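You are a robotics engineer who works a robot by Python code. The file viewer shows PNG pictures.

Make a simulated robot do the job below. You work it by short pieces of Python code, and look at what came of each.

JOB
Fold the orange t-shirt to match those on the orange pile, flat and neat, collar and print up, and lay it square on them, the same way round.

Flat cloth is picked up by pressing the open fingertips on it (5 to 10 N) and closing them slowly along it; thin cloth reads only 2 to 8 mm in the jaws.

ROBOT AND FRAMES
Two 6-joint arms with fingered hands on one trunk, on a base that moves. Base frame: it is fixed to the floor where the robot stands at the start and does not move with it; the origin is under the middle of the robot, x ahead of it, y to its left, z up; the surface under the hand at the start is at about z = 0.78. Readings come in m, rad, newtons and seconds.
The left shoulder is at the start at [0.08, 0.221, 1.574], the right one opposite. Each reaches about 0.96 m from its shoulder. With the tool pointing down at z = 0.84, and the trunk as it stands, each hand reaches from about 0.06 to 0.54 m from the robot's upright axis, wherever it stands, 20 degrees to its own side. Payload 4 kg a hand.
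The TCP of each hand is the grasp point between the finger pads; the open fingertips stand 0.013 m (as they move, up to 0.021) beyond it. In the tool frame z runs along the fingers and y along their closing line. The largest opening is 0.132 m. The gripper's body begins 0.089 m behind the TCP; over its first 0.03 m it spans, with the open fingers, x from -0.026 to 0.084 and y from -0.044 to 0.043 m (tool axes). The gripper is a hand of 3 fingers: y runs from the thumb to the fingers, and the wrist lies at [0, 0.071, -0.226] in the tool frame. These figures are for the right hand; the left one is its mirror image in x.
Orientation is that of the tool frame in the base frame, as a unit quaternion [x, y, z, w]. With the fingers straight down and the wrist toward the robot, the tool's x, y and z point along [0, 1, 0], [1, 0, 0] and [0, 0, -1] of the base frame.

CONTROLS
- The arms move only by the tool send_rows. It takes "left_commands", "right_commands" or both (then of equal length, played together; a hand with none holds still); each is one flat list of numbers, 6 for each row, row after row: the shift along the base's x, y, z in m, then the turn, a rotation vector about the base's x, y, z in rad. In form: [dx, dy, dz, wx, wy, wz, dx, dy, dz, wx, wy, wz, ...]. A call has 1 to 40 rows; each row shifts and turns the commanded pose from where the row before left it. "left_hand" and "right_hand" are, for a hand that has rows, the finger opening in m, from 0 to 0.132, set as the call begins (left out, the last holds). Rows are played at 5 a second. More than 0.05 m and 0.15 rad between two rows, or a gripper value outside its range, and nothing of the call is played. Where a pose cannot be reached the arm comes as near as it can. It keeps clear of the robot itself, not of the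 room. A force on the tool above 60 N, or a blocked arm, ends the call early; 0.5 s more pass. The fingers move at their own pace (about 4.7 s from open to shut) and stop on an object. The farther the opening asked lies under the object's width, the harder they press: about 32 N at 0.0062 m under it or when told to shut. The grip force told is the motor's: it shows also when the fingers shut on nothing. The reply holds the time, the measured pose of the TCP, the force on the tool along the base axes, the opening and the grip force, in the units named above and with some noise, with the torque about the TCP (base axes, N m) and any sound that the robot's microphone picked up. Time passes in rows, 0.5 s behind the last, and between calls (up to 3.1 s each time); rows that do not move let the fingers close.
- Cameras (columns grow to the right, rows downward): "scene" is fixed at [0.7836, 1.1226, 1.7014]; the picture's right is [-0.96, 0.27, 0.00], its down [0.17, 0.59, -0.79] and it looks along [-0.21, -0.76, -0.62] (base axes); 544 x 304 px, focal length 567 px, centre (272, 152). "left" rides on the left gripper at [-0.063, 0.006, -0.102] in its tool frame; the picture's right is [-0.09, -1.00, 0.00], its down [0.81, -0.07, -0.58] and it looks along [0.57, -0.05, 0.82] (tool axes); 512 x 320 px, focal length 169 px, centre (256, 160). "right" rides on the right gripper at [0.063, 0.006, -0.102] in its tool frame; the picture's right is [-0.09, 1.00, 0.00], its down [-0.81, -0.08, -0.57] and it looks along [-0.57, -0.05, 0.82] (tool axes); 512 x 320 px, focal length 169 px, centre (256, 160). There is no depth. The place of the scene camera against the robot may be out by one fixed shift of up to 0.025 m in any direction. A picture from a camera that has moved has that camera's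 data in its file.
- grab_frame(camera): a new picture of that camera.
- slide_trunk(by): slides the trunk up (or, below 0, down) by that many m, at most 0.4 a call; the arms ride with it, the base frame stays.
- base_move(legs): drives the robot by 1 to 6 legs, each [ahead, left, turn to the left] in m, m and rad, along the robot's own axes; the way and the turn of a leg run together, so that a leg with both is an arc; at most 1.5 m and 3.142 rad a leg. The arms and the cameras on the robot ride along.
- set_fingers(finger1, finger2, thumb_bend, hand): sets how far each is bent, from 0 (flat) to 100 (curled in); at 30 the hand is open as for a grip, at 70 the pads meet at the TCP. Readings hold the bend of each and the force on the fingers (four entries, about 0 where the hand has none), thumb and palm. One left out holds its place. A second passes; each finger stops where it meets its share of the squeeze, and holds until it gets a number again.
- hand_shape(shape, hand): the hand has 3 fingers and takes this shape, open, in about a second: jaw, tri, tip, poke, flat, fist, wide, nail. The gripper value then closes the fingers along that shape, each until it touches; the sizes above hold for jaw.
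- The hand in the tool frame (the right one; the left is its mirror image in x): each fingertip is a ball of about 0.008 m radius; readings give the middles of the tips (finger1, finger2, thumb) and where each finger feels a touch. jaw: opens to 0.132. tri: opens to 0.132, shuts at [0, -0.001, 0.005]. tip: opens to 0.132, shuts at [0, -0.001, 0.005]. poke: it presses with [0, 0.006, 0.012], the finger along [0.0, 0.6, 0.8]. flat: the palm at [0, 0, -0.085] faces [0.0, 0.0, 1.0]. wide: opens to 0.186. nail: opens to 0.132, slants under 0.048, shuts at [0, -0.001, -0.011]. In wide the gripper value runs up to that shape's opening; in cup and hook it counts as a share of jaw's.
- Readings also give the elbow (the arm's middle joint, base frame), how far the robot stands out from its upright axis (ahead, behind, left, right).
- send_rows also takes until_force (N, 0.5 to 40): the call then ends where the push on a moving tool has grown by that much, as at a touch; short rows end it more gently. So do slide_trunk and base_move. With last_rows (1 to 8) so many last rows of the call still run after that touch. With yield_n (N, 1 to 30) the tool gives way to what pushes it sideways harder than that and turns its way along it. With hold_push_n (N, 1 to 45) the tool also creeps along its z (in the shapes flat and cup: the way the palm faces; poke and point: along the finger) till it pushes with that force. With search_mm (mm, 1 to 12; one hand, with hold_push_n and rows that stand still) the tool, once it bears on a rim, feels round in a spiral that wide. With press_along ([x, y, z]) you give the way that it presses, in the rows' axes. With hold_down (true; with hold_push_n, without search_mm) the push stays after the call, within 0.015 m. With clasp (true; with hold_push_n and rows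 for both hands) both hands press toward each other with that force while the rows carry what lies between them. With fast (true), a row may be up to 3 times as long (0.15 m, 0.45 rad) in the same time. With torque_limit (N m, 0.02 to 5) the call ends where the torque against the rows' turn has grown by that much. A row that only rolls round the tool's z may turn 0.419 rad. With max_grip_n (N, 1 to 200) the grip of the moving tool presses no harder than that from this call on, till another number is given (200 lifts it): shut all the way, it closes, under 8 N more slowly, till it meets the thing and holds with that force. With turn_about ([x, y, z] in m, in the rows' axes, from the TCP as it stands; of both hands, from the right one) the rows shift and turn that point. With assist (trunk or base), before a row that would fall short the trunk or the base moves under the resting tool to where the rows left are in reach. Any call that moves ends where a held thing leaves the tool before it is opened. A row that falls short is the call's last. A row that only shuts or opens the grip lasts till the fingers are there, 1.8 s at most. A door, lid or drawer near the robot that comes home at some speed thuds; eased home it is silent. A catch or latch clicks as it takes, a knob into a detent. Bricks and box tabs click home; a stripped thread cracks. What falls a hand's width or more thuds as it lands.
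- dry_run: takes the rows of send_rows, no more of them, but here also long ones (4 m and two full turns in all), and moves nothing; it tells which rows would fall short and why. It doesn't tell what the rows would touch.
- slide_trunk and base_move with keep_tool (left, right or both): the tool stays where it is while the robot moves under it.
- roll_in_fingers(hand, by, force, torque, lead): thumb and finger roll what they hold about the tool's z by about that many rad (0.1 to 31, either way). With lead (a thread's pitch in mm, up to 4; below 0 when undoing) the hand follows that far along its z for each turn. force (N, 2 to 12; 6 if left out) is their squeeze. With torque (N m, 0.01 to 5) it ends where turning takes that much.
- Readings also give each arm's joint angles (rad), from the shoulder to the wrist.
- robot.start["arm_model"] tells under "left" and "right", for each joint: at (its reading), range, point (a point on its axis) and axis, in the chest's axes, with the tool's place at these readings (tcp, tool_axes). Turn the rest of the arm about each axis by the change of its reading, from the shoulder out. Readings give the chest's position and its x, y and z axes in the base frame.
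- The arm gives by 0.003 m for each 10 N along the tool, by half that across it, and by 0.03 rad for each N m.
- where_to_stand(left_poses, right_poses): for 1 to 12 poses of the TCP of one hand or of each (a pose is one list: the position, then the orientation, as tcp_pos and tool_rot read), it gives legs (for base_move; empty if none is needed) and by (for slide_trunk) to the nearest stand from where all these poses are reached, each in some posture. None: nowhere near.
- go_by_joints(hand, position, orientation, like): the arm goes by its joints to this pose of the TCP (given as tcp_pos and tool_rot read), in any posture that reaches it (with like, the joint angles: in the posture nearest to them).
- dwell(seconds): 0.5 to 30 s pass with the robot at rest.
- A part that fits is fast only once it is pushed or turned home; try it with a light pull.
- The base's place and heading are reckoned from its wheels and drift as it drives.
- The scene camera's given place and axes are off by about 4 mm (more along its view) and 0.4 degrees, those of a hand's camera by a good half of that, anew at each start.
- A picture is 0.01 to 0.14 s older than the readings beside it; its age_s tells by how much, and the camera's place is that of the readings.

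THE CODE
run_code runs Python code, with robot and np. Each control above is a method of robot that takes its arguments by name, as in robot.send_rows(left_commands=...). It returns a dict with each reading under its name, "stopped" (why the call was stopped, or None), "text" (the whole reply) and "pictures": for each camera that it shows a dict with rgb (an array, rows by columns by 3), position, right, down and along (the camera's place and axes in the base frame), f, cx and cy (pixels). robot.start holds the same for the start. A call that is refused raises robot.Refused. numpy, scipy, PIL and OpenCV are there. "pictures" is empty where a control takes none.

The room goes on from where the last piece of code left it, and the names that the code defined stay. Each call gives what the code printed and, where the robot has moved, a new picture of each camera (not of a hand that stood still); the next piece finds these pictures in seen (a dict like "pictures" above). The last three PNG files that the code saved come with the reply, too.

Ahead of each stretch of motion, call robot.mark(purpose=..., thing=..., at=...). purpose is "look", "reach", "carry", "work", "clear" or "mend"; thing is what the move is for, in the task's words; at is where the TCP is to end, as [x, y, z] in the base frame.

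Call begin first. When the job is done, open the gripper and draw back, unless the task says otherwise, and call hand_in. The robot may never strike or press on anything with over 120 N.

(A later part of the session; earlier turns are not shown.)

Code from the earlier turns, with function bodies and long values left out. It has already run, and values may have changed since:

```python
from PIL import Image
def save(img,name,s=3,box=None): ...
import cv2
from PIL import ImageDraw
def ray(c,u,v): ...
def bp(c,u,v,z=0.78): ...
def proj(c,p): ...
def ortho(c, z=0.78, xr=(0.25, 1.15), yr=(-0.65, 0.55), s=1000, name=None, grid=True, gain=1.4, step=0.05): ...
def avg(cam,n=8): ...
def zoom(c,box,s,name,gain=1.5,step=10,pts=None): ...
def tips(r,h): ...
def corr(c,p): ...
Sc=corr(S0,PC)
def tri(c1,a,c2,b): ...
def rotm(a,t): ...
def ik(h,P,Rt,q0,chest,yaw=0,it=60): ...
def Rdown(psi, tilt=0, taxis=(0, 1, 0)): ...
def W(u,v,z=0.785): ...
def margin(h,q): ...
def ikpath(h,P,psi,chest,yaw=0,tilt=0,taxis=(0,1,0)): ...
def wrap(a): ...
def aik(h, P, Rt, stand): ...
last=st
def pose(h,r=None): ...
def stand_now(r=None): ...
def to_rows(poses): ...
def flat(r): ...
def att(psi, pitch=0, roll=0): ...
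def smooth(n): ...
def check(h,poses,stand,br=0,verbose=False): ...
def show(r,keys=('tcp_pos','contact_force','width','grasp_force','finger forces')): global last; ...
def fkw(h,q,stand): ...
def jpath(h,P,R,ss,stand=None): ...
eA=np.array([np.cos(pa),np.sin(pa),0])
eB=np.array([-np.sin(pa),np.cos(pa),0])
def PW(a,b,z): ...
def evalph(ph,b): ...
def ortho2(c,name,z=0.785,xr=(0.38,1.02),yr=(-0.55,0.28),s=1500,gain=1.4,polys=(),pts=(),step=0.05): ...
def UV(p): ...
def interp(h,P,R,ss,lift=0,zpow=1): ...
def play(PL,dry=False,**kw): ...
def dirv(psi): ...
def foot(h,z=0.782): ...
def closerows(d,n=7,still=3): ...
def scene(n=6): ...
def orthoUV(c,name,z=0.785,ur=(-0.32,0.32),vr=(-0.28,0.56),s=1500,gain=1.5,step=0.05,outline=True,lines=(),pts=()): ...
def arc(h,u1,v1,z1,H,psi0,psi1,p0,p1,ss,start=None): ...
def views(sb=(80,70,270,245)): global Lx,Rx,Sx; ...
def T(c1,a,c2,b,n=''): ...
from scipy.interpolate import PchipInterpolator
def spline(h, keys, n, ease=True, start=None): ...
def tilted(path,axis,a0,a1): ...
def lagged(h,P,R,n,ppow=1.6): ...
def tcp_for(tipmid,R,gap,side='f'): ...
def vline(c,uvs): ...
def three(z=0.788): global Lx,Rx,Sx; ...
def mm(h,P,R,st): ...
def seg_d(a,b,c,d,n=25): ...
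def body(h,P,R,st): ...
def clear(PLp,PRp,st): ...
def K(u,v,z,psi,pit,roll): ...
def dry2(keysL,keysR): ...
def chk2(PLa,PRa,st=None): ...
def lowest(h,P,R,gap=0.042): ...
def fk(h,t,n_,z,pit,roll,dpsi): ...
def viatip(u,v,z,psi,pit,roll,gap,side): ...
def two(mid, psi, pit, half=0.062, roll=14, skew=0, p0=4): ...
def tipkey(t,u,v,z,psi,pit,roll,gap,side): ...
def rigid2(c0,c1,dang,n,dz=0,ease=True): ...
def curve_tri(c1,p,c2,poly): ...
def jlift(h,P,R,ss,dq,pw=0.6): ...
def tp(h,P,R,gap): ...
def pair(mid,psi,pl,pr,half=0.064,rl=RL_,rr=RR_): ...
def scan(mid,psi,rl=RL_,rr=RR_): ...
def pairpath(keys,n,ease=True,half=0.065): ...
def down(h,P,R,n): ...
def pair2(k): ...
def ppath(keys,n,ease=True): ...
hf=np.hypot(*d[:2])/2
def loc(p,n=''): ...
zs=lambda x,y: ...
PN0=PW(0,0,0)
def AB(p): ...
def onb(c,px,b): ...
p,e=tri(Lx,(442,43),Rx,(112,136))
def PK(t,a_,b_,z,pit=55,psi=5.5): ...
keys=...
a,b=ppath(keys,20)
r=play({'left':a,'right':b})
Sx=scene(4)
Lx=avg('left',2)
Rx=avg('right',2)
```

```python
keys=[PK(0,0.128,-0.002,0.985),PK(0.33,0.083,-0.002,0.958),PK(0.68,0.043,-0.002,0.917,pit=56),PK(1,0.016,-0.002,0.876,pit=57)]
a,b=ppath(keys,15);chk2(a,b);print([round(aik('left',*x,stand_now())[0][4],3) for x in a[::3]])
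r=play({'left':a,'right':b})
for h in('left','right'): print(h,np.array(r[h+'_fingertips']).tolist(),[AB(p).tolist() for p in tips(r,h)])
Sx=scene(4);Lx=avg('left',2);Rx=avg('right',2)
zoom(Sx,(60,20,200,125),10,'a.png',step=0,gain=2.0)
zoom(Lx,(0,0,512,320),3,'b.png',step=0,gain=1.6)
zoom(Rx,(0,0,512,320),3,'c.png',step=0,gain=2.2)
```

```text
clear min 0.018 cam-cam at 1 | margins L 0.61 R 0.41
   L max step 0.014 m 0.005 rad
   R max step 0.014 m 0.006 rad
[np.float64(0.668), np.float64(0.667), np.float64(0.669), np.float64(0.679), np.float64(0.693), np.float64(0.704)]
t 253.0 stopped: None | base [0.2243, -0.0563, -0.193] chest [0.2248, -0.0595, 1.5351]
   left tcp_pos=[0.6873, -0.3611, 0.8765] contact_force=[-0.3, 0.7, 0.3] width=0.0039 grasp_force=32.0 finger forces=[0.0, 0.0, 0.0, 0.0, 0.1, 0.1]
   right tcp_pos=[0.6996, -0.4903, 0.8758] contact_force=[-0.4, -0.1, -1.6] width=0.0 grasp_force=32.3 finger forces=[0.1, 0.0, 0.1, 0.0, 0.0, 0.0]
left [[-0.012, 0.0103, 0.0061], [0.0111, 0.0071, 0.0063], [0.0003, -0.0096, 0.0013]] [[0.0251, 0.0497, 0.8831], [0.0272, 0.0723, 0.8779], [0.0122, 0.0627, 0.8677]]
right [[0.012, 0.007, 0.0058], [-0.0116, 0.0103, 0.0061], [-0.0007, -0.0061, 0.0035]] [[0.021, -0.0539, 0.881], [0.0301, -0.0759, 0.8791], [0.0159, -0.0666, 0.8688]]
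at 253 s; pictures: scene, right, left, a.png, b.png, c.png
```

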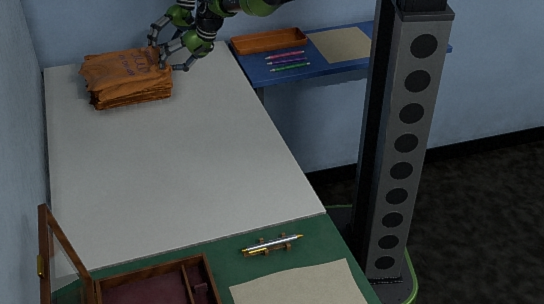

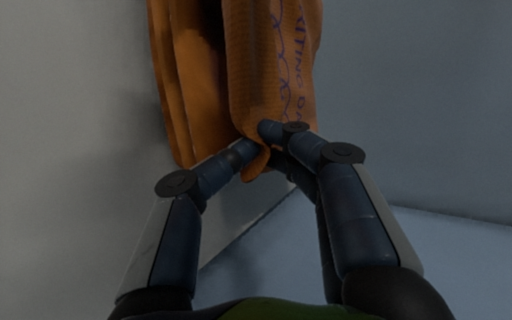

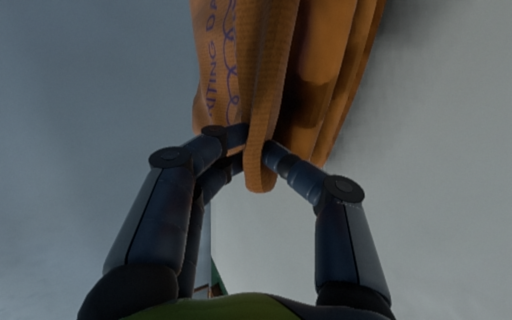

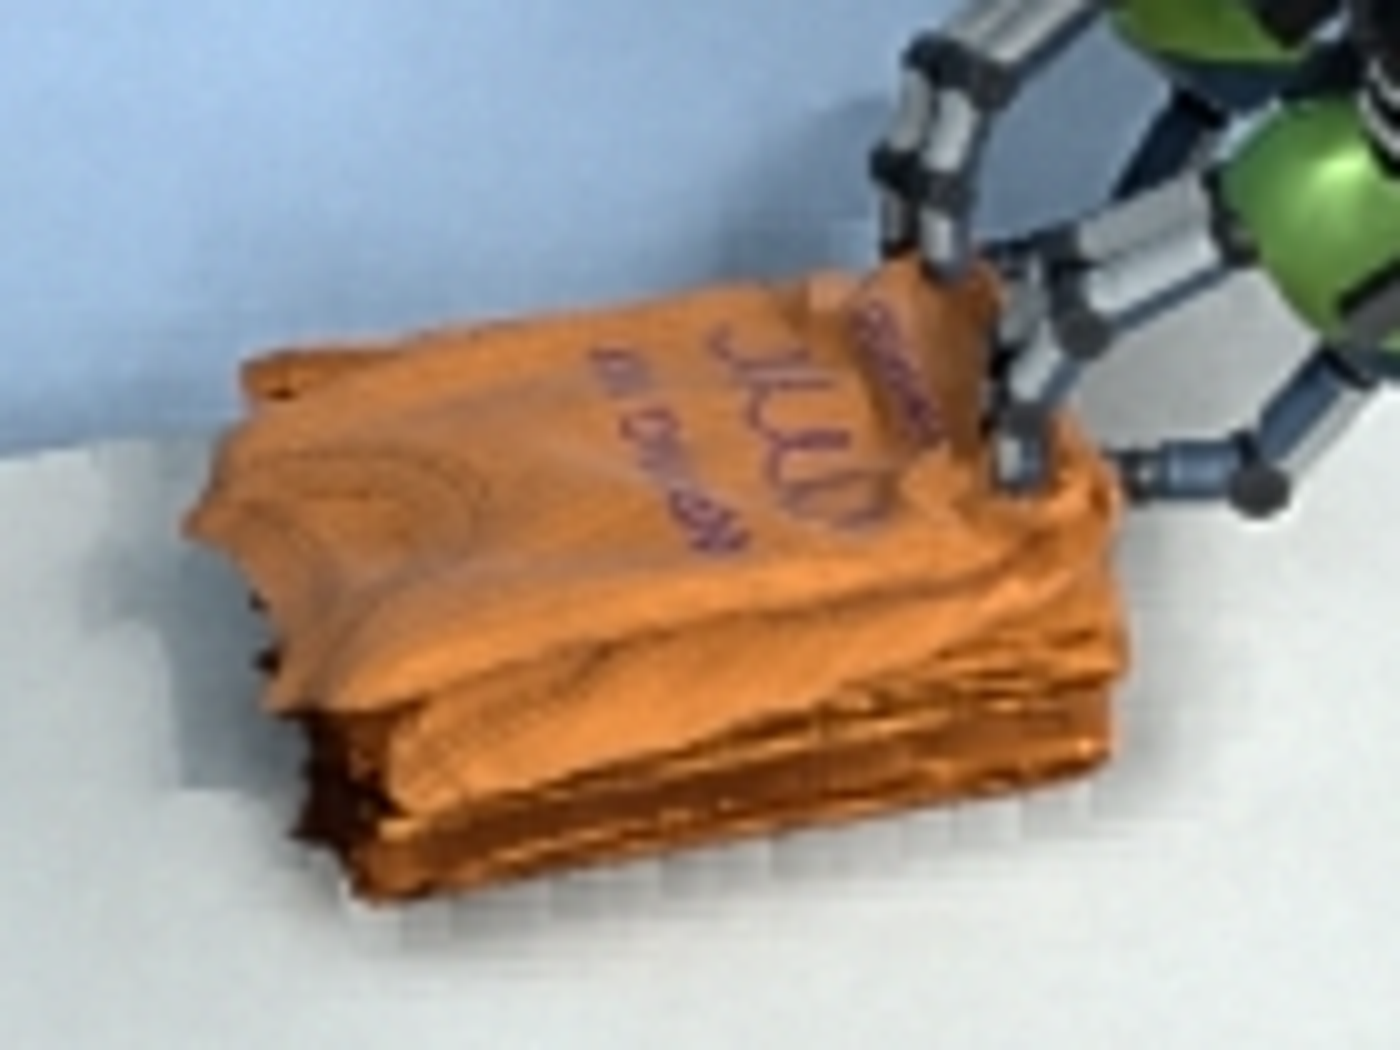

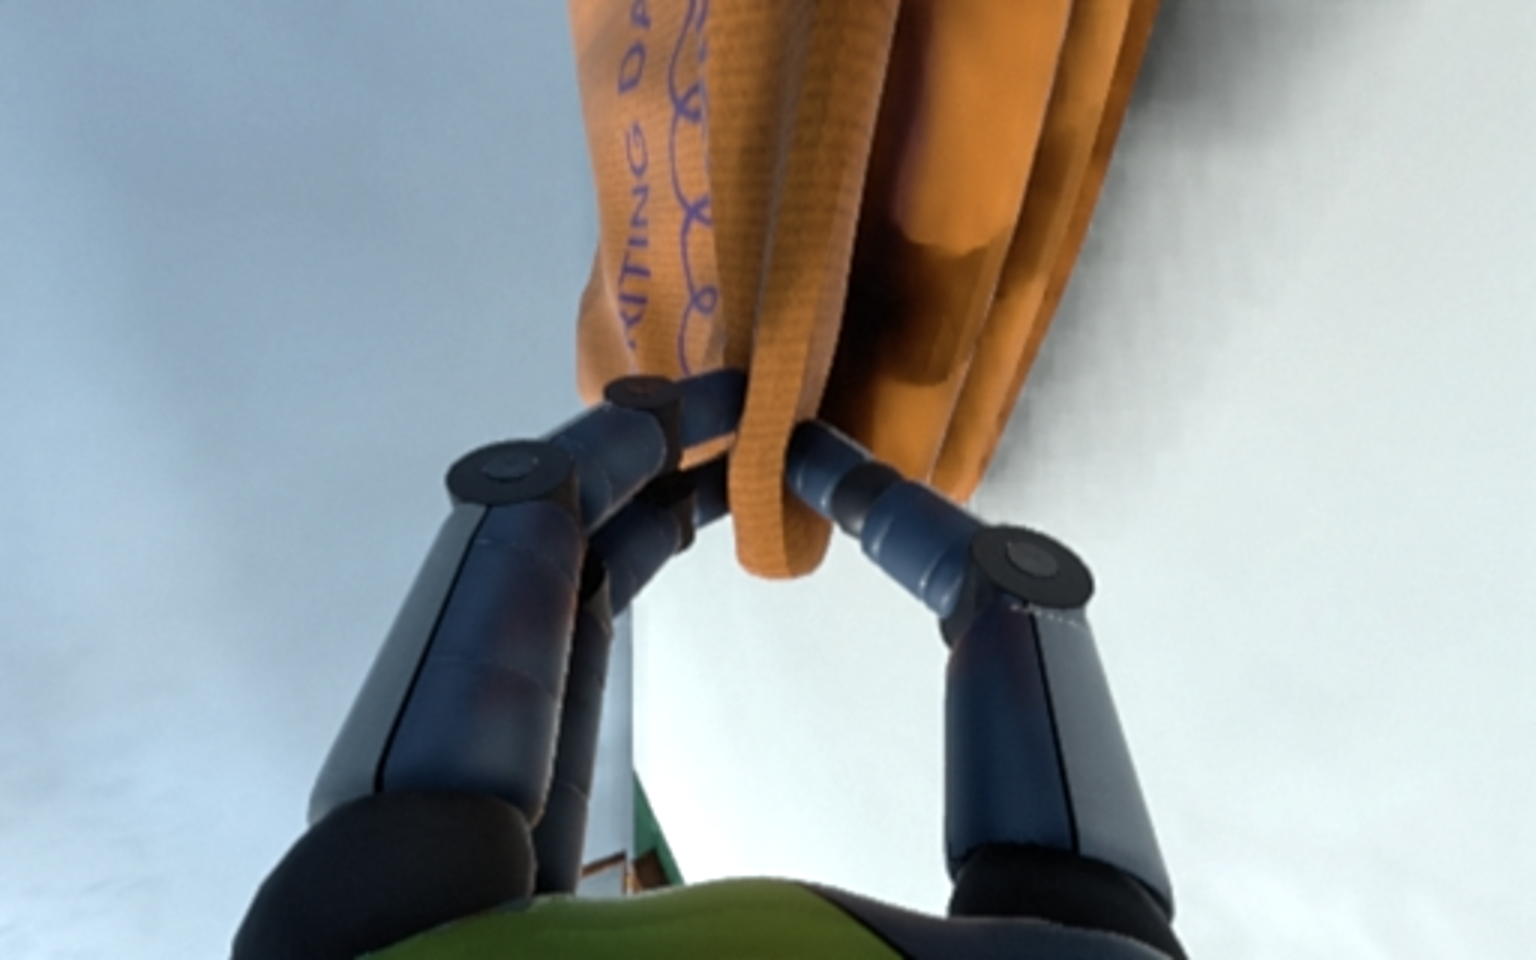

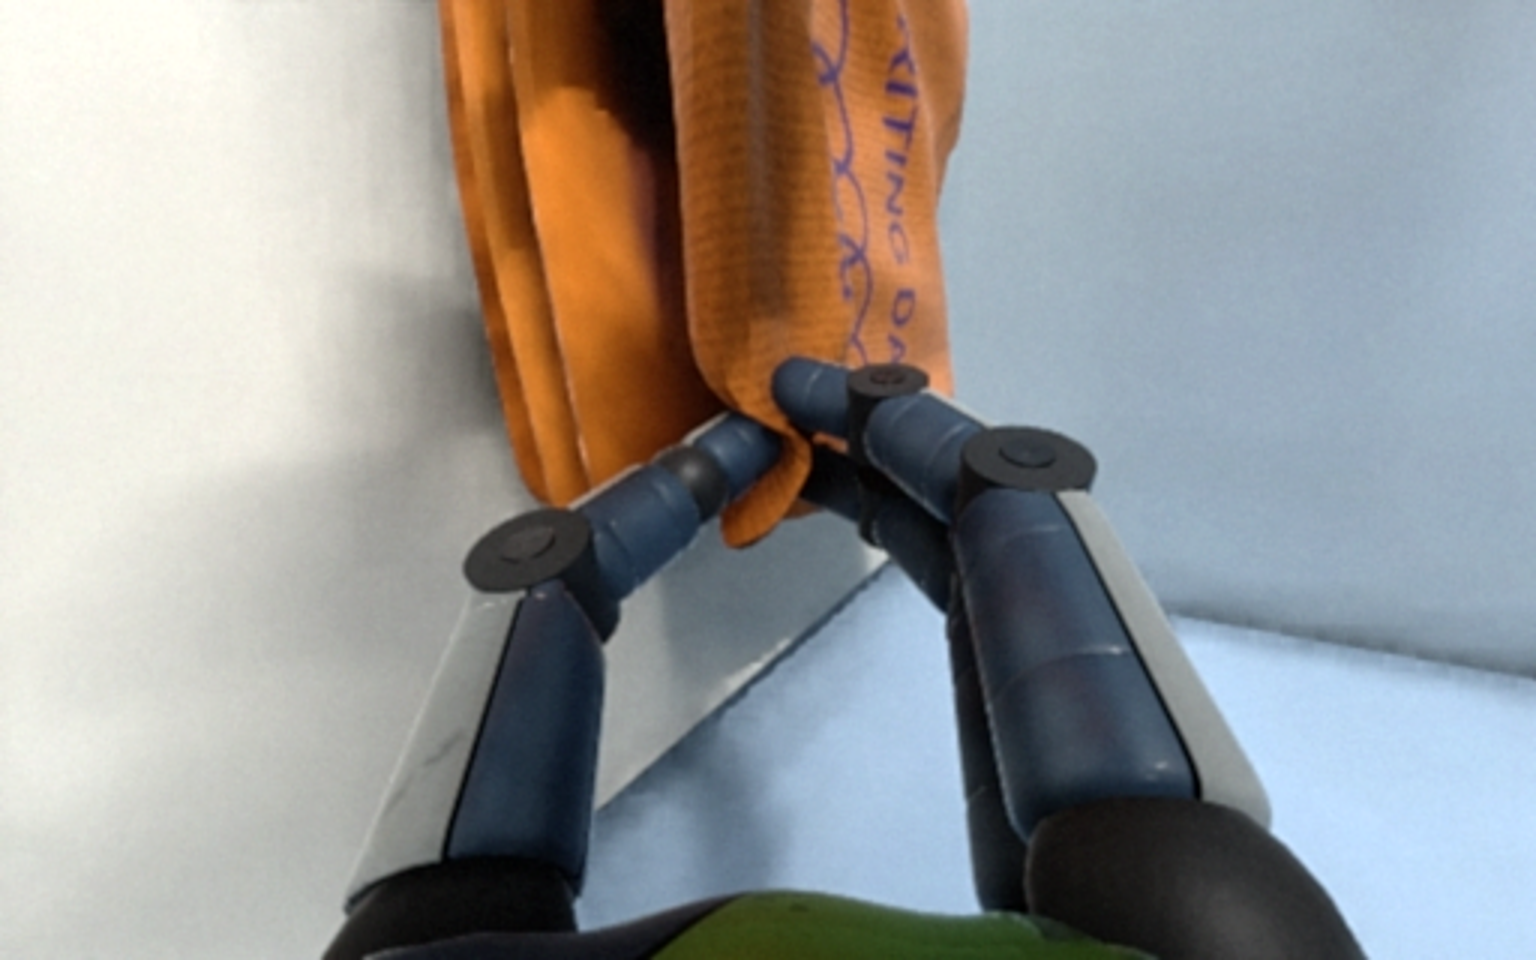

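```python
zs=lambda x,y:(60+x/10,20+y/10)
for nme,px in(('tipL',(272,705)),('tipR',(185,527)),('shL',(425,700)),('hemL',(420,812)),('sideL mid',(760,720)),('sideL top',(700,625)),('hemR',(245,365)),('shR',(215,440)),('sideR',(600,308)),('sideR2',(800,282)),('cornerL',(1110,500)),('print1a',(595,350)),('print1b',(735,555)),('neck',(495,490))):
    print(nme,[AB(bp(Sx,*zs(*px),z)).tolist() for z in(0.84,0.855,0.87)])
print('pile bottom corner',AB(bp(Sx,*zs(370,905),0.783)),AB(bp(Sx,*zs(1110,760),0.79)))
def orthoAB(c,name,z,gain=1.8,s=3000,ar=(-0.05,0.30),br=(-0.16,0.16)):
    Wd=int((br[1]-br[0])*s);H=int((ar[1]-ar[0])*s)
    A,B=np.meshgrid(ar[1]-np.arange(H)/s,br[1]-np.arange(Wd)/s,indexing='ij')
    p=PN0+A[...,None]*eA+B[...,None]*eB;p[...,2]=z
    uv=proj(c,p).astype(np.float32);uv[(p-c['position'])@c['along']<0.01]=-100
    im=cv2.remap(c['rgb'],uv[...,0]-0.5,uv[...,1]-0.5,cv2.INTER_CUBIC)
    I=Image.fromarray(np.clip(im*float(gain),0,255).astype(np.uint8));d=ImageDraw.Draw(I,'RGBA')
    f=lambda a,b:((br[1]-b)*s,(ar[1]-a)*s)
    for x in np.arange(-0.04,0.3,0.02): d.text((2,f(x,0)[1]),f'{x:.2f}',fill=(255,255,0));d.line([f(x,br[0]),f(x,br[1])],fill=(255,255,255,35))
    for x in np.arange(-0.14,0.16,0.02): d.text((f(0,x)[0],2),f'{x:.2f}',fill=(255,255,0));d.line([f(ar[0],x),f(ar[1],x)],fill=(255,255,255,35))
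    d.line([f(*q) for q in[(0.003,0.095),(0.221,0.097),(0.242,0.053),(0.232,0),(0.242,-0.051),(0.22,-0.101),(0.003,-0.096),(0.003,0.095)]],fill=(0,255,255,200))
    I.save(name)
orthoAB(Sx,'a.png',0.862);orthoAB(Sc,'b.png',0.836)
```

```text
tipL [[0.2433, 0.057, 0.84], [0.2433, 0.0828, 0.855], [0.2433, 0.1085, 0.87]]
tipR [[0.2557, -0.0542, 0.84], [0.2555, -0.0264, 0.855], [0.2553, 0.0013, 0.87]]
shL [[0.2024, 0.0698, 0.84], [0.2031, 0.0953, 0.855], [0.2039, 0.1209, 0.87]]
hemL [[0.2117, 0.1284, 0.84], [0.2122, 0.1529, 0.855], [0.2128, 0.1774, 0.87]]
sideL mid [[0.1156, 0.1144, 0.84], [0.1178, 0.1391, 0.855], [0.1201, 0.1639, 0.87]]
sideL top [[0.1225, 0.0567, 0.84], [0.1246, 0.0824, 0.855], [0.1268, 0.1082, 0.87]]
hemR [[0.2277, -0.1497, 0.84], [0.228, -0.1203, 0.855], [0.2283, -0.0909, 0.87]]
shR [[0.2416, -0.1046, 0.84], [0.2417, -0.076, 0.855], [0.2417, -0.0474, 0.87]]
sideR [[0.1187, -0.1477, 0.84], [0.1209, -0.1184, 0.855], [0.1231, -0.089, 0.87]]
sideR2 [[0.0565, -0.1425, 0.84], [0.0598, -0.1132, 0.855], [0.0631, -0.084, 0.87]]
cornerL [[-0.0045, 0.0284, 0.84], [-0.0002, 0.0547, 0.855], [0.0042, 0.0809, 0.87]]
print1a [[0.1246, -0.1206, 0.84], [0.1267, -0.0917, 0.855], [0.1288, -0.0628, 0.87]]
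print1b [[0.106, 0.0206, 0.84], [0.1084, 0.047, 0.855], [0.1108, 0.0734, 0.87]]
neck [[0.1665, -0.0434, 0.84], [0.1678, -0.0159, 0.855], [0.1692, 0.0116, 0.87]]
pile bottom corner [0.2296 0.0799 0.783 ] [0.0155 0.091  0.79  ]
at 253 s; pictures: a.png, b.png
```

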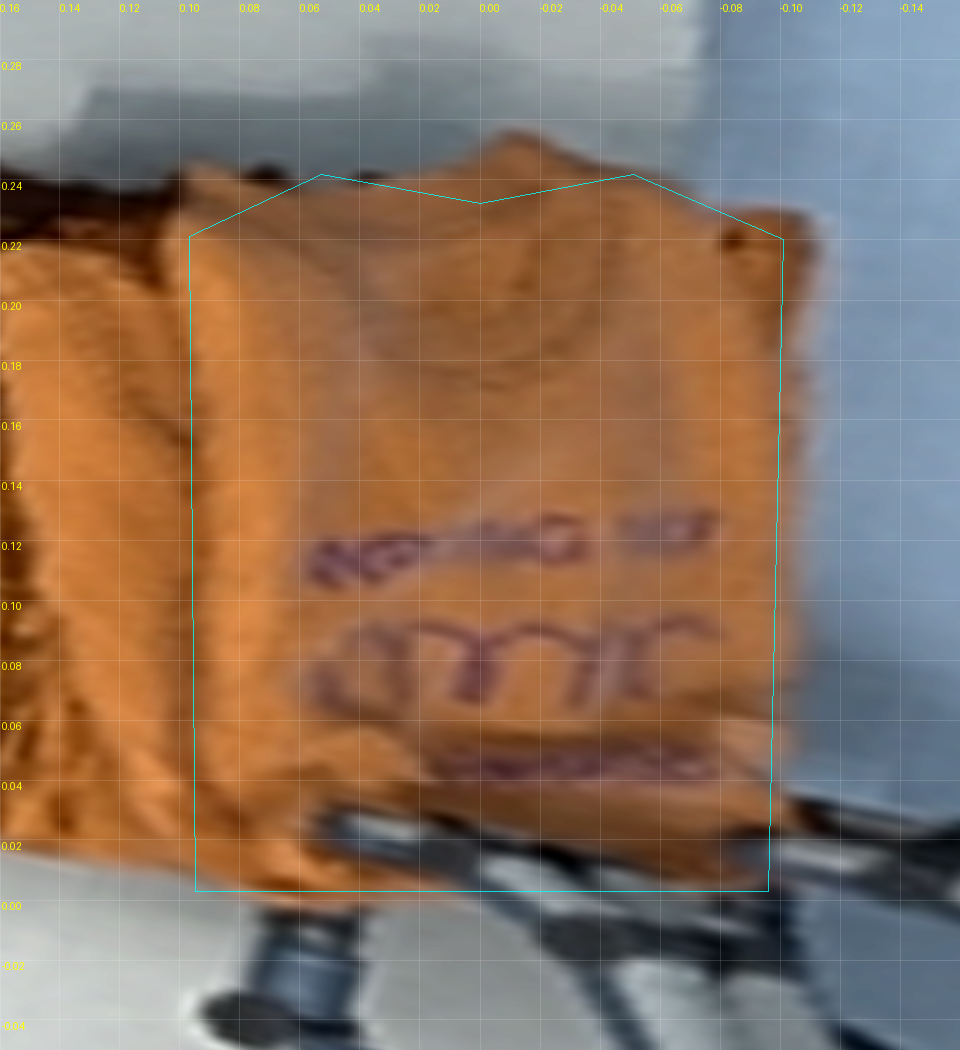

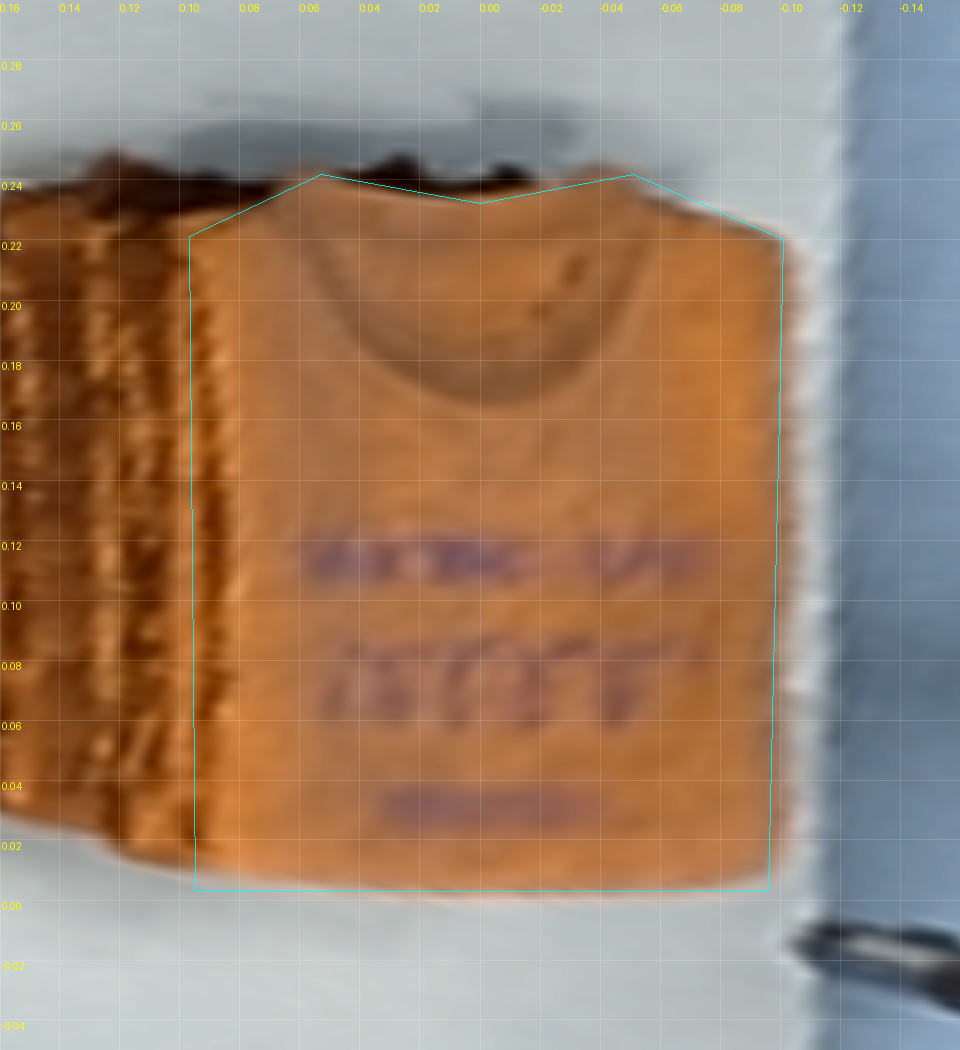

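```python
n=6
a=interp('left',PW(0.013,0.0625,0.863),att(5.5,57,-11),smooth(n));b=interp('right',PW(0.005,-0.0665,0.862),att(5.5,57,21),smooth(n))
chk2(a,b);print(aik('left',*a[-1],stand_now())[0][4])
r=play({'left':a,'right':b})
for h in('left','right'): print(h,[AB(p).tolist() for p in tips(r,h)])
Sx=scene(4);Lx=avg('left',2);Rx=avg('right',2)
zoom(Sx,(60,20,200,125),10,'a.png',step=0,gain=2.0);orthoAB(Sx,'b.png',0.862)
for nme,px in(('tipL',(272,705)),('tipR',(185,527))): pass
```

```text
clear min 0.018 cam-cam at 0 | margins L 0.48 R 0.63
   L max step 0.003 m 0.000 rad
   R max step 0.004 m 0.001 rad
0.7126162746331044
t 257.9 stopped: None | base [0.2243, -0.0563, -0.193] chest [0.2246, -0.0592, 1.5352]
   left tcp_pos=[0.6837, -0.362, 0.8632] contact_force=[-1.5, 2.1, 0.8] width=0.0039 grasp_force=31.9 finger forces=[0.0, 0.0, 0.1, 0.0, 0.1, 0.1]
   right tcp_pos=[0.6882, -0.4904, 0.8627] contact_force=[0.5, -1.2, -0.8] width=0.0 grasp_force=32.4 finger forces=[0.1, 0.0, 0.0, 0.0, 0.0, 0.0]
left [[0.0213, 0.0491, 0.8699], [0.0236, 0.0717, 0.8647], [0.0086, 0.0621, 0.8544]]
right [[0.0096, -0.0529, 0.868], [0.0188, -0.0748, 0.866], [0.0045, -0.0656, 0.8557]]
at 258 s; pictures: scene, right, left, a.png, b.png
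```

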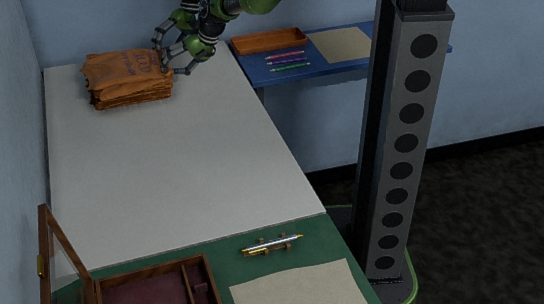

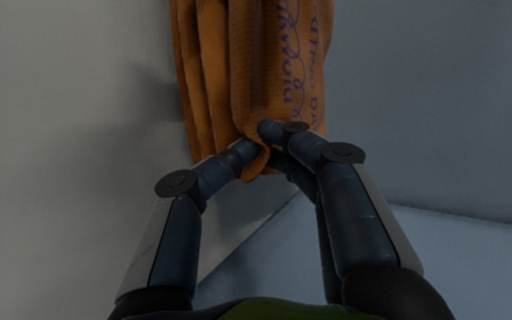

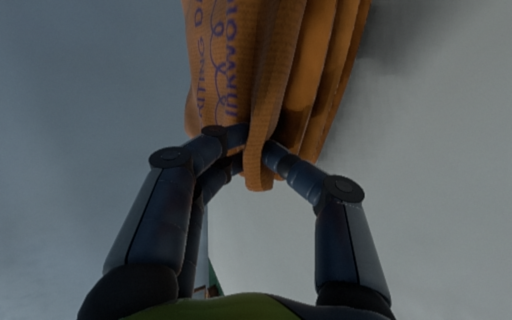

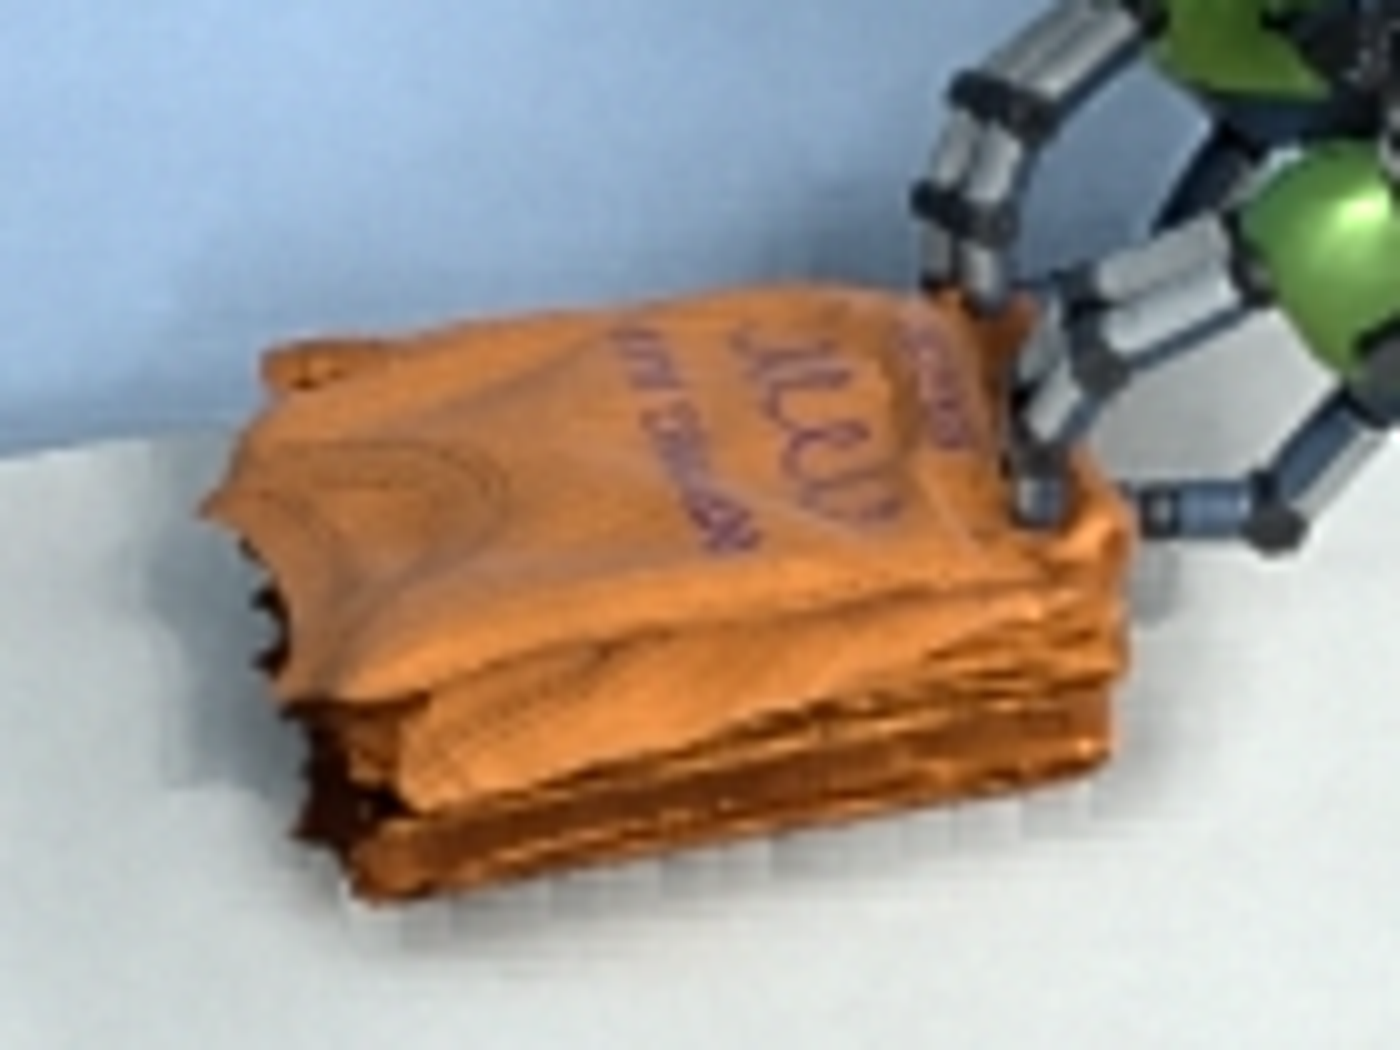

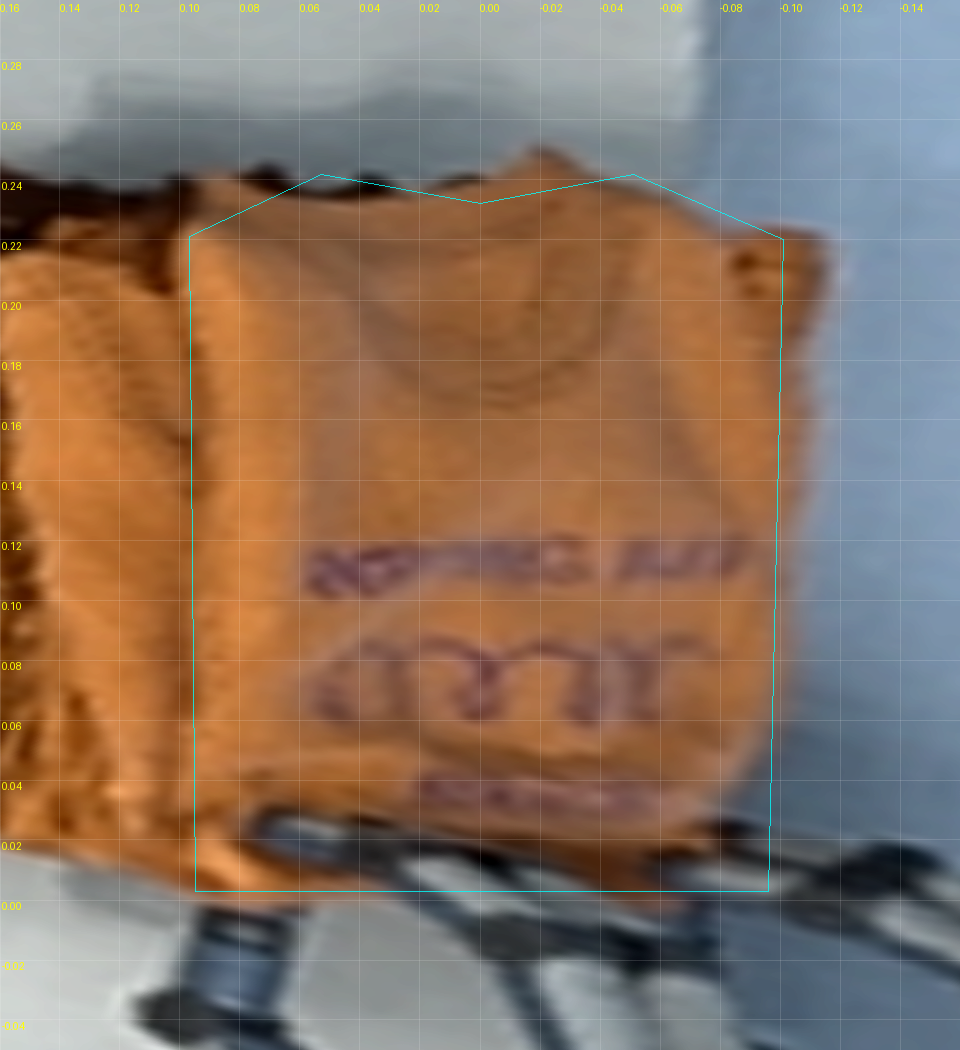

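```python
n=18
gap=np.minimum(0.045,np.arange(n+1)*0.0056)
PL={}
for h,rl,db in(('left',-11,0.006),('right',21,-0.006)):
    t0=tips(last,h)[2];P0,R0h=pose(h);path=[(P0,R0h)]
    fa=PchipInterpolator([0,3,8,11,18],[0,0,-0.022,-0.048,-0.095]);fz=PchipInterpolator([0,3,8,11,18],[0,0,-0.001,0.006,0.075]);fp=PchipInterpolator([0,8,11,18],[57,57,55,45])
    off=P0-tcp_for(t0,R0h,0,'t')
    for i in range(1,n+1):
        R=att(5.5,float(fp(i)),rl);t=t0+eA*fa(i)+np.array([0,0,float(fz(i))])+eB*db*max(0,(i-8)/10)
        path.append((tcp_for(t,R,gap[i],'t')+off*max(0,1-i/3),R))
    PL[h]=path
chk2(PL['left'],PL['right']);print([round(aik('left',*x,stand_now())[0][4],3) if aik('left',*x,stand_now()) else 9 for x in PL['left']])
rr=robot.dry_run(left_commands=flat(to_rows(PL['left'])),right_commands=flat(to_rows(PL['right'])));print(rr['text'])
```

```text
clear min 0.018 cam-cam at 1 | margins L 0.48 R 0.15
   L max step 0.015 m 0.033 rad
   R max step 0.015 m 0.033 rad
[np.float64(0.713), np.float64(0.711), np.float64(0.71), np.float64(0.708), np.float64(0.706), np.float64(0.705), np.float64(0.703), np.float64(0.7), np.float64(0.698), np.float64(0.695), np.float64(0.691), np.float64(0.686), np.float64(0.68), np.float64(0.673), np.float64(0.665), np.float64(0.656), np.float64(0.646), np.float64(0.636), np.float64(0.625)]
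every row is in reach
left fingertips at the last pose, as now bent (base frame): [[0.615, -0.375, 0.957], [0.613, -0.351, 0.952], [0.598, -0.364, 0.944]]
right fingertips at the last pose, as now bent (base frame): [[0.617, -0.491, 0.958], [0.628, -0.512, 0.954], [0.611, -0.504, 0.947]]
at 261 s; pictures: scene
```

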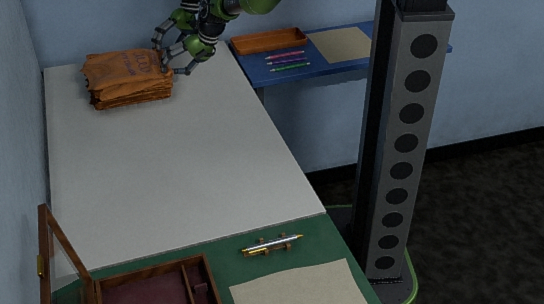

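```python
robot.mark(purpose='clear',thing='folded orange t-shirt on the orange pile',at=[float(x) for x in PL['left'][-1][0]])
r=play(PL,left_hand=0.045,right_hand=0.045)
Sx=scene(8);Lx=avg('left',4);Rx=avg('right',4)
zoom(Sx,(60,20,200,125),10,'a.png',step=0,gain=2.0)
zoom(Lx,(0,0,512,320),3,'b.png',step=0,gain=1.6)
zoom(Rx,(0,0,512,320),3,'c.png',step=0,gain=2.2)
```

```text
t 265.5 stopped: None | base [0.2243, -0.0563, -0.193] chest [0.2242, -0.0591, 1.5351]
   left tcp_pos=[0.6031, -0.3627, 0.9531] contact_force=[-0.7, 1.2, -0.1] width=0.0446 grasp_force=0.0 finger forces=[0.1, 0.0, 0.0, 0.1, 0.0, 0.0]
   right tcp_pos=[0.6124, -0.5046, 0.9539] contact_force=[-0.7, -0.7, -2.6] width=0.046 grasp_force=0.1 finger forces=[0.0, 0.0, 0.0, 0.0, 0.0, 0.1]
at 266 s; pictures: scene, right, left, a.png, b.png, c.png
```

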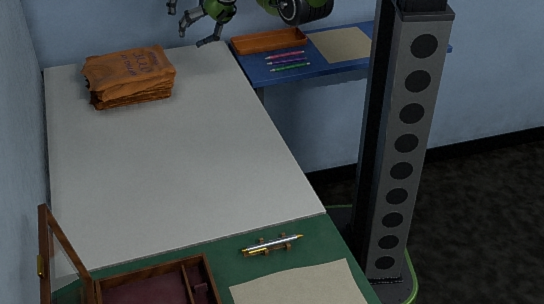

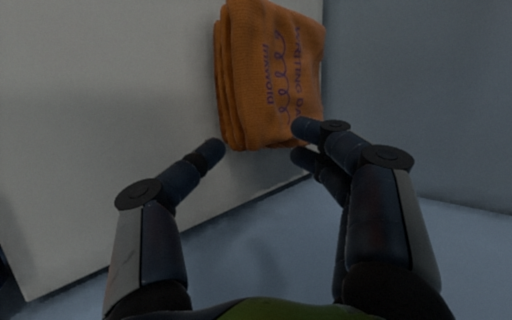

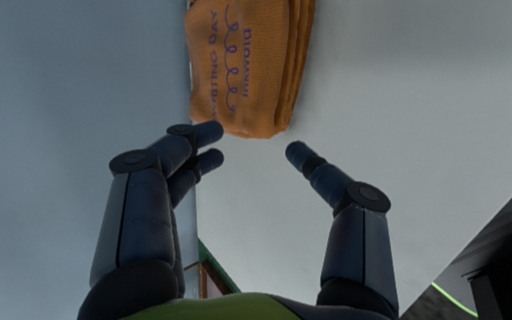

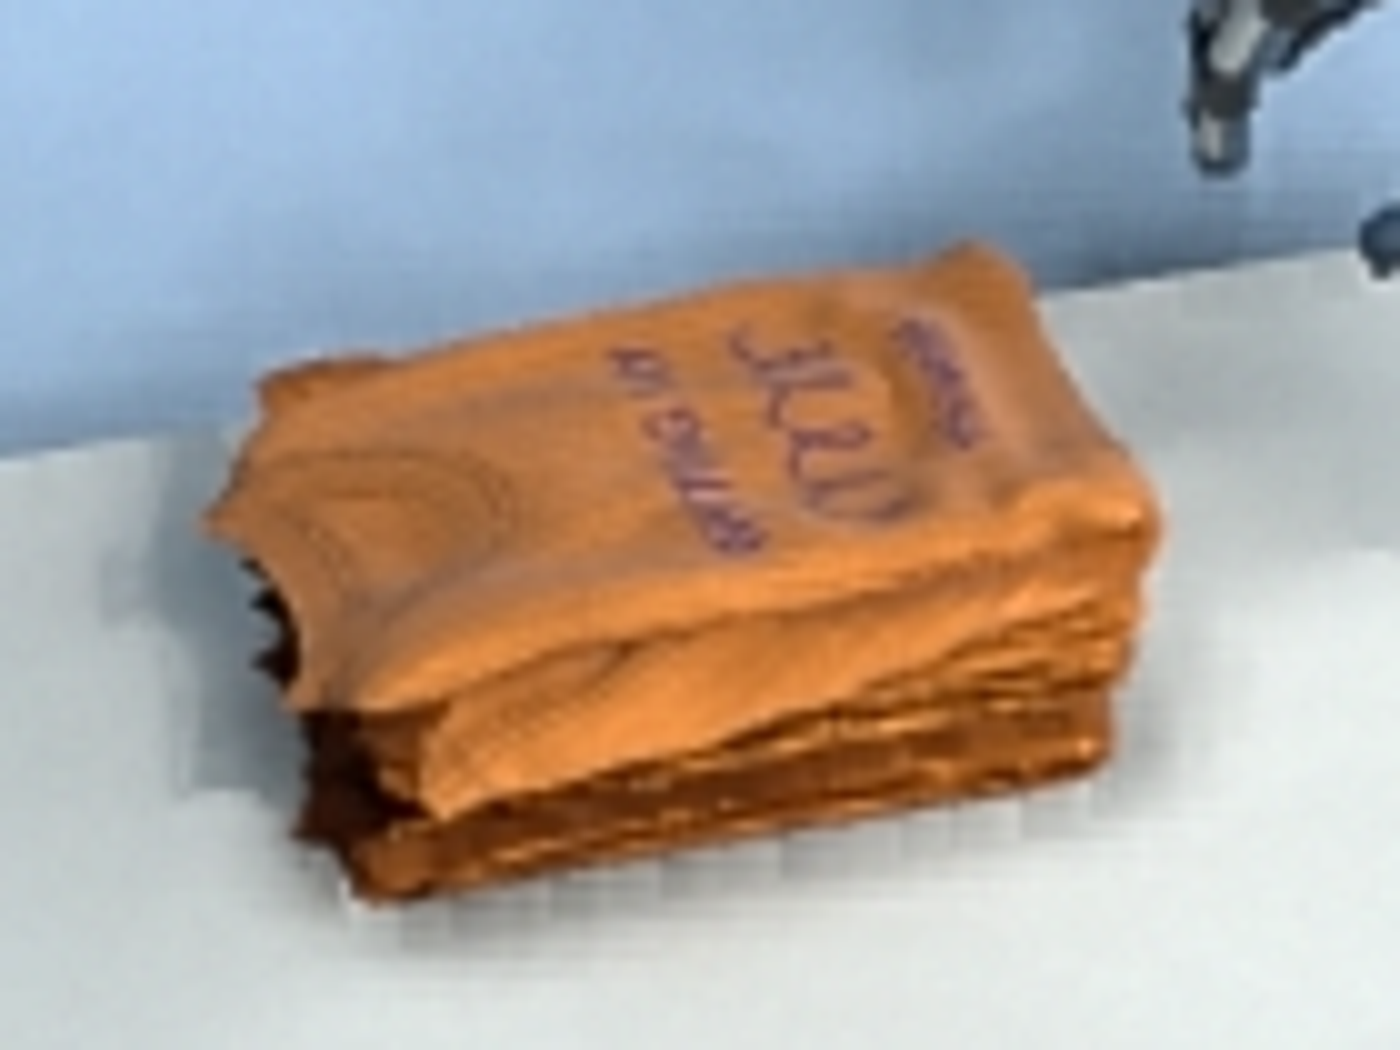

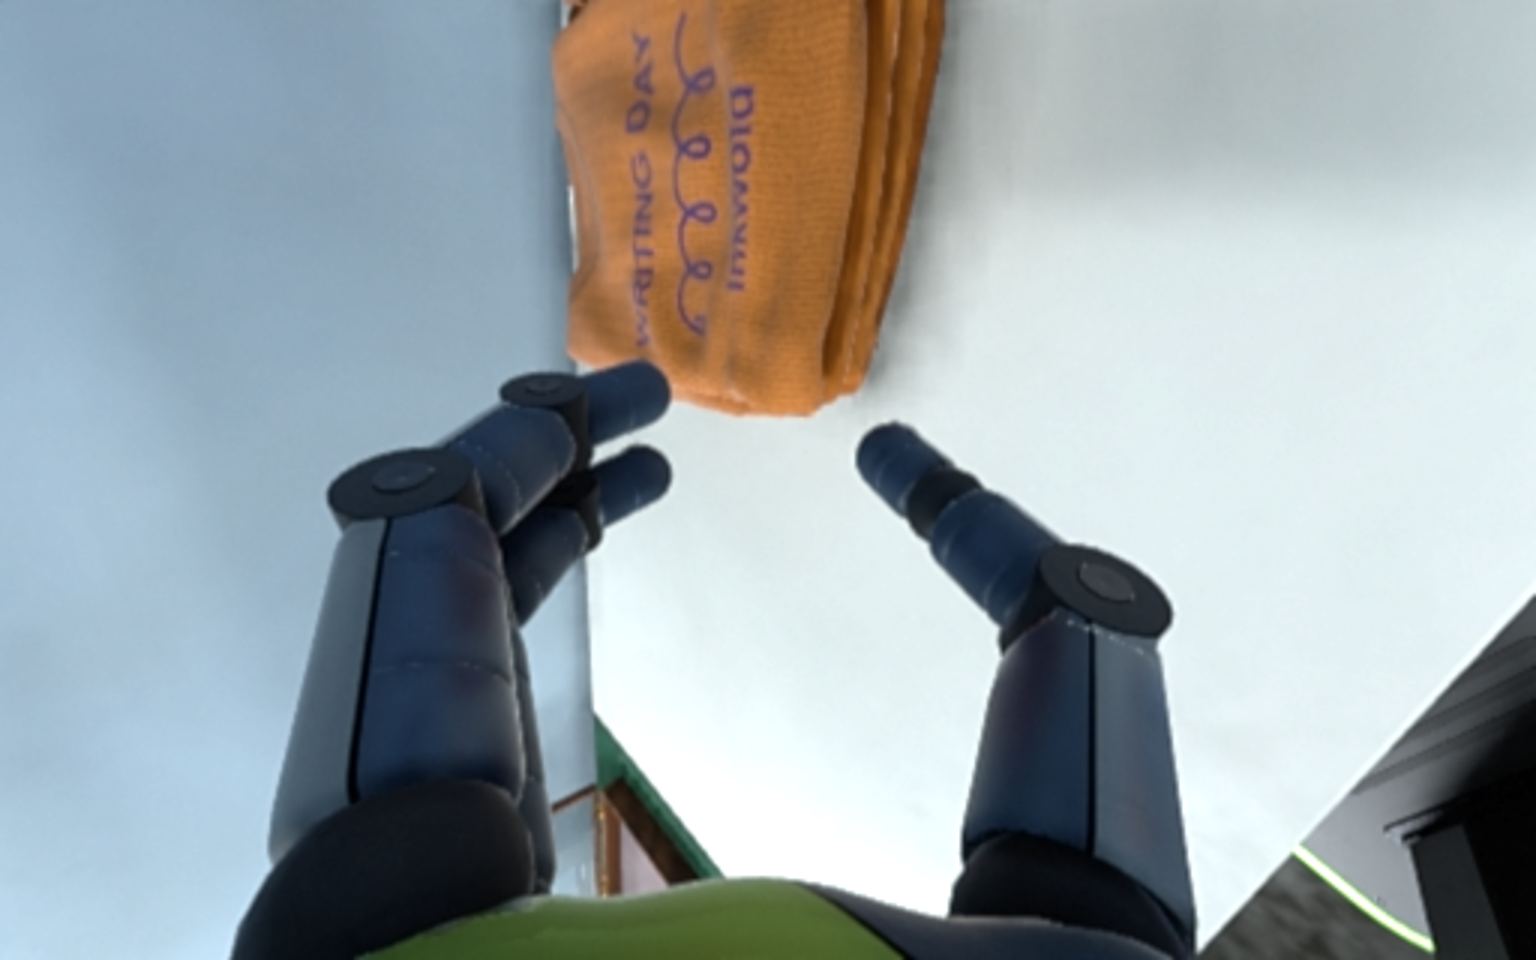

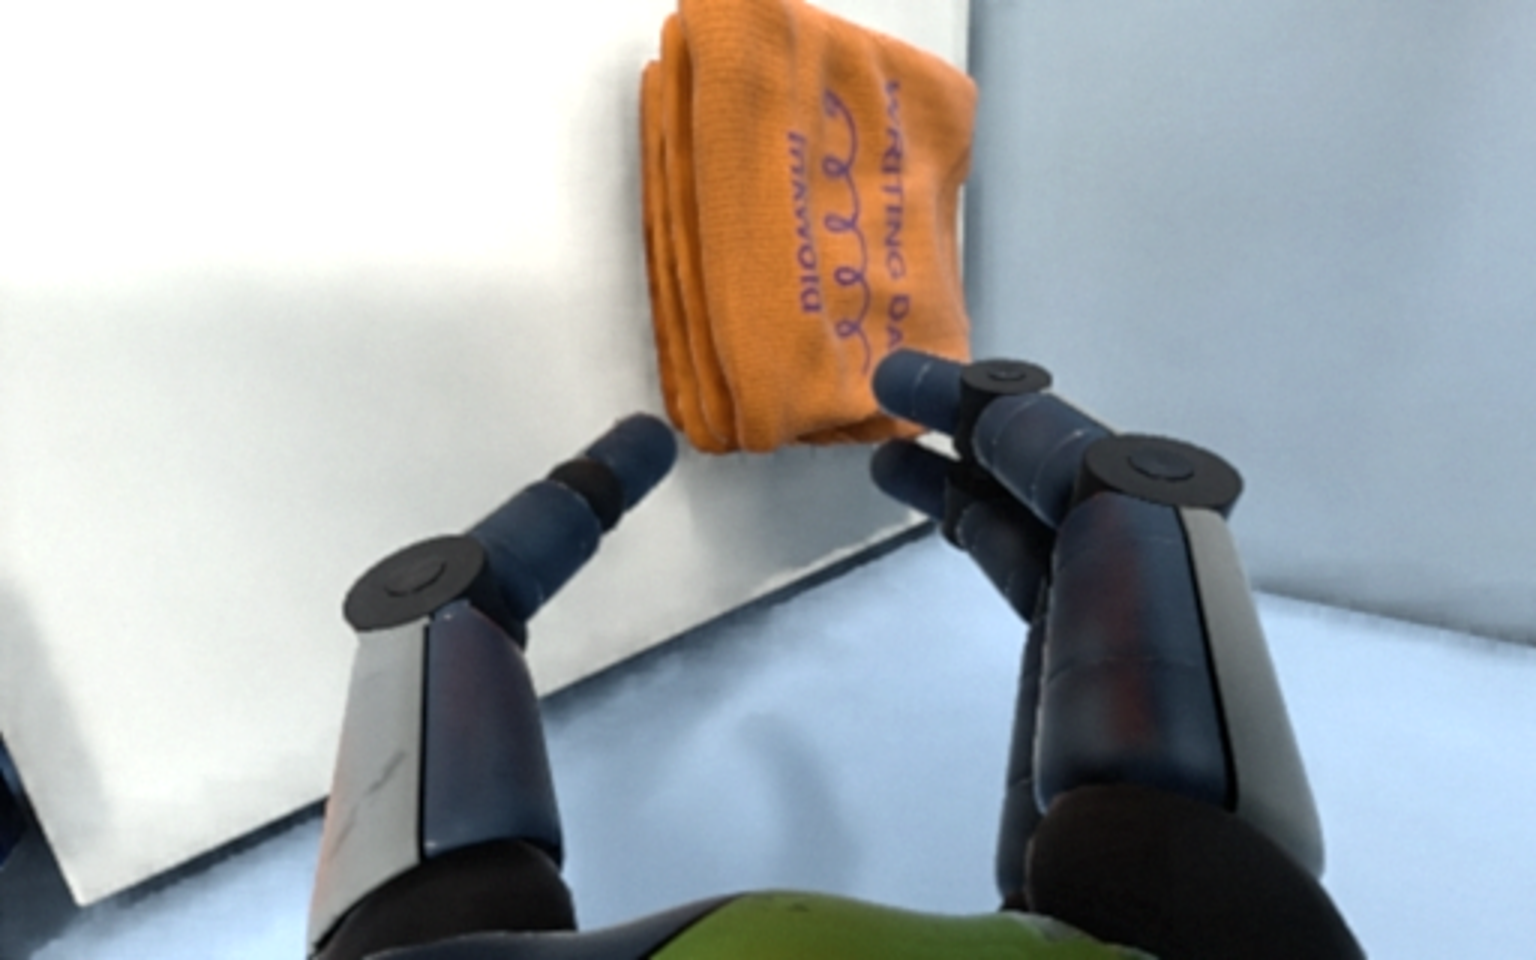

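```python
zs=lambda x,y:(60+x/10,20+y/10);z3=lambda x,y:(x/3,y/3)
def TT(c1,p,c2,q,n): P,e=tri(c1,p,c2,q);print(n,AB(P),'err %.4f'%e)
TT(Sx,zs(748,548),Lx,z3(643,335),'W  S-L');TT(Sx,zs(748,548),Rx,z3(893,92),'W  S-R')
TT(Sx,zs(620,358),Lx,z3(640,42),'Y  S-L')
TT(Sx,zs(975,445),Lx,z3(737,285),'I  S-L');TT(Sx,zs(975,445),Rx,z3(797,137),'I  S-R')
TT(Sx,zs(905,325),Lx,z3(742,95),'d  S-L');TT(Sx,zs(905,325),Rx,z3(812,308),'d  S-R')
TT(Sx,zs(1155,515),Lx,z3(812,412),'fold corner L')
TT(Sx,zs(980,245),Rx,z3(762,448),'fold corner R')
TT(Sx,zs(400,665),Rx,z3(975,85),'shoulder L top')
zoom(Lx,(170,0,330,150),8,'a.png',step=0,gain=1.8);zoom(Rx,(200,0,340,160),8,'b.png',step=0,gain=2.4)
orthoAB(Sx,'c.png',0.862)
```

```text
W  S-L [0.107  0.0745 0.8721] err 0.0001
W  S-R [0.1082 0.0742 0.8736] err 0.0036
Y  S-L [ 0.1212 -0.0604  0.865 ] err 0.0043
I  S-L [0.0341 0.0405 0.8722] err 0.0015
I  S-R [0.0351 0.0397 0.8731] err 0.0016
d  S-L [ 0.0385 -0.0299  0.8748] err 0.0065
d  S-R [ 0.039  -0.0326  0.8752] err 0.0031
fold corner L [-0.009   0.0875  0.8648] err 0.0043
fold corner R [ 0.0054 -0.0938  0.867 ] err 0.0003
shoulder L top [0.2078 0.1019 0.8711] err 0.0003
at 266 s; pictures: a.png, b.png, c.png
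```

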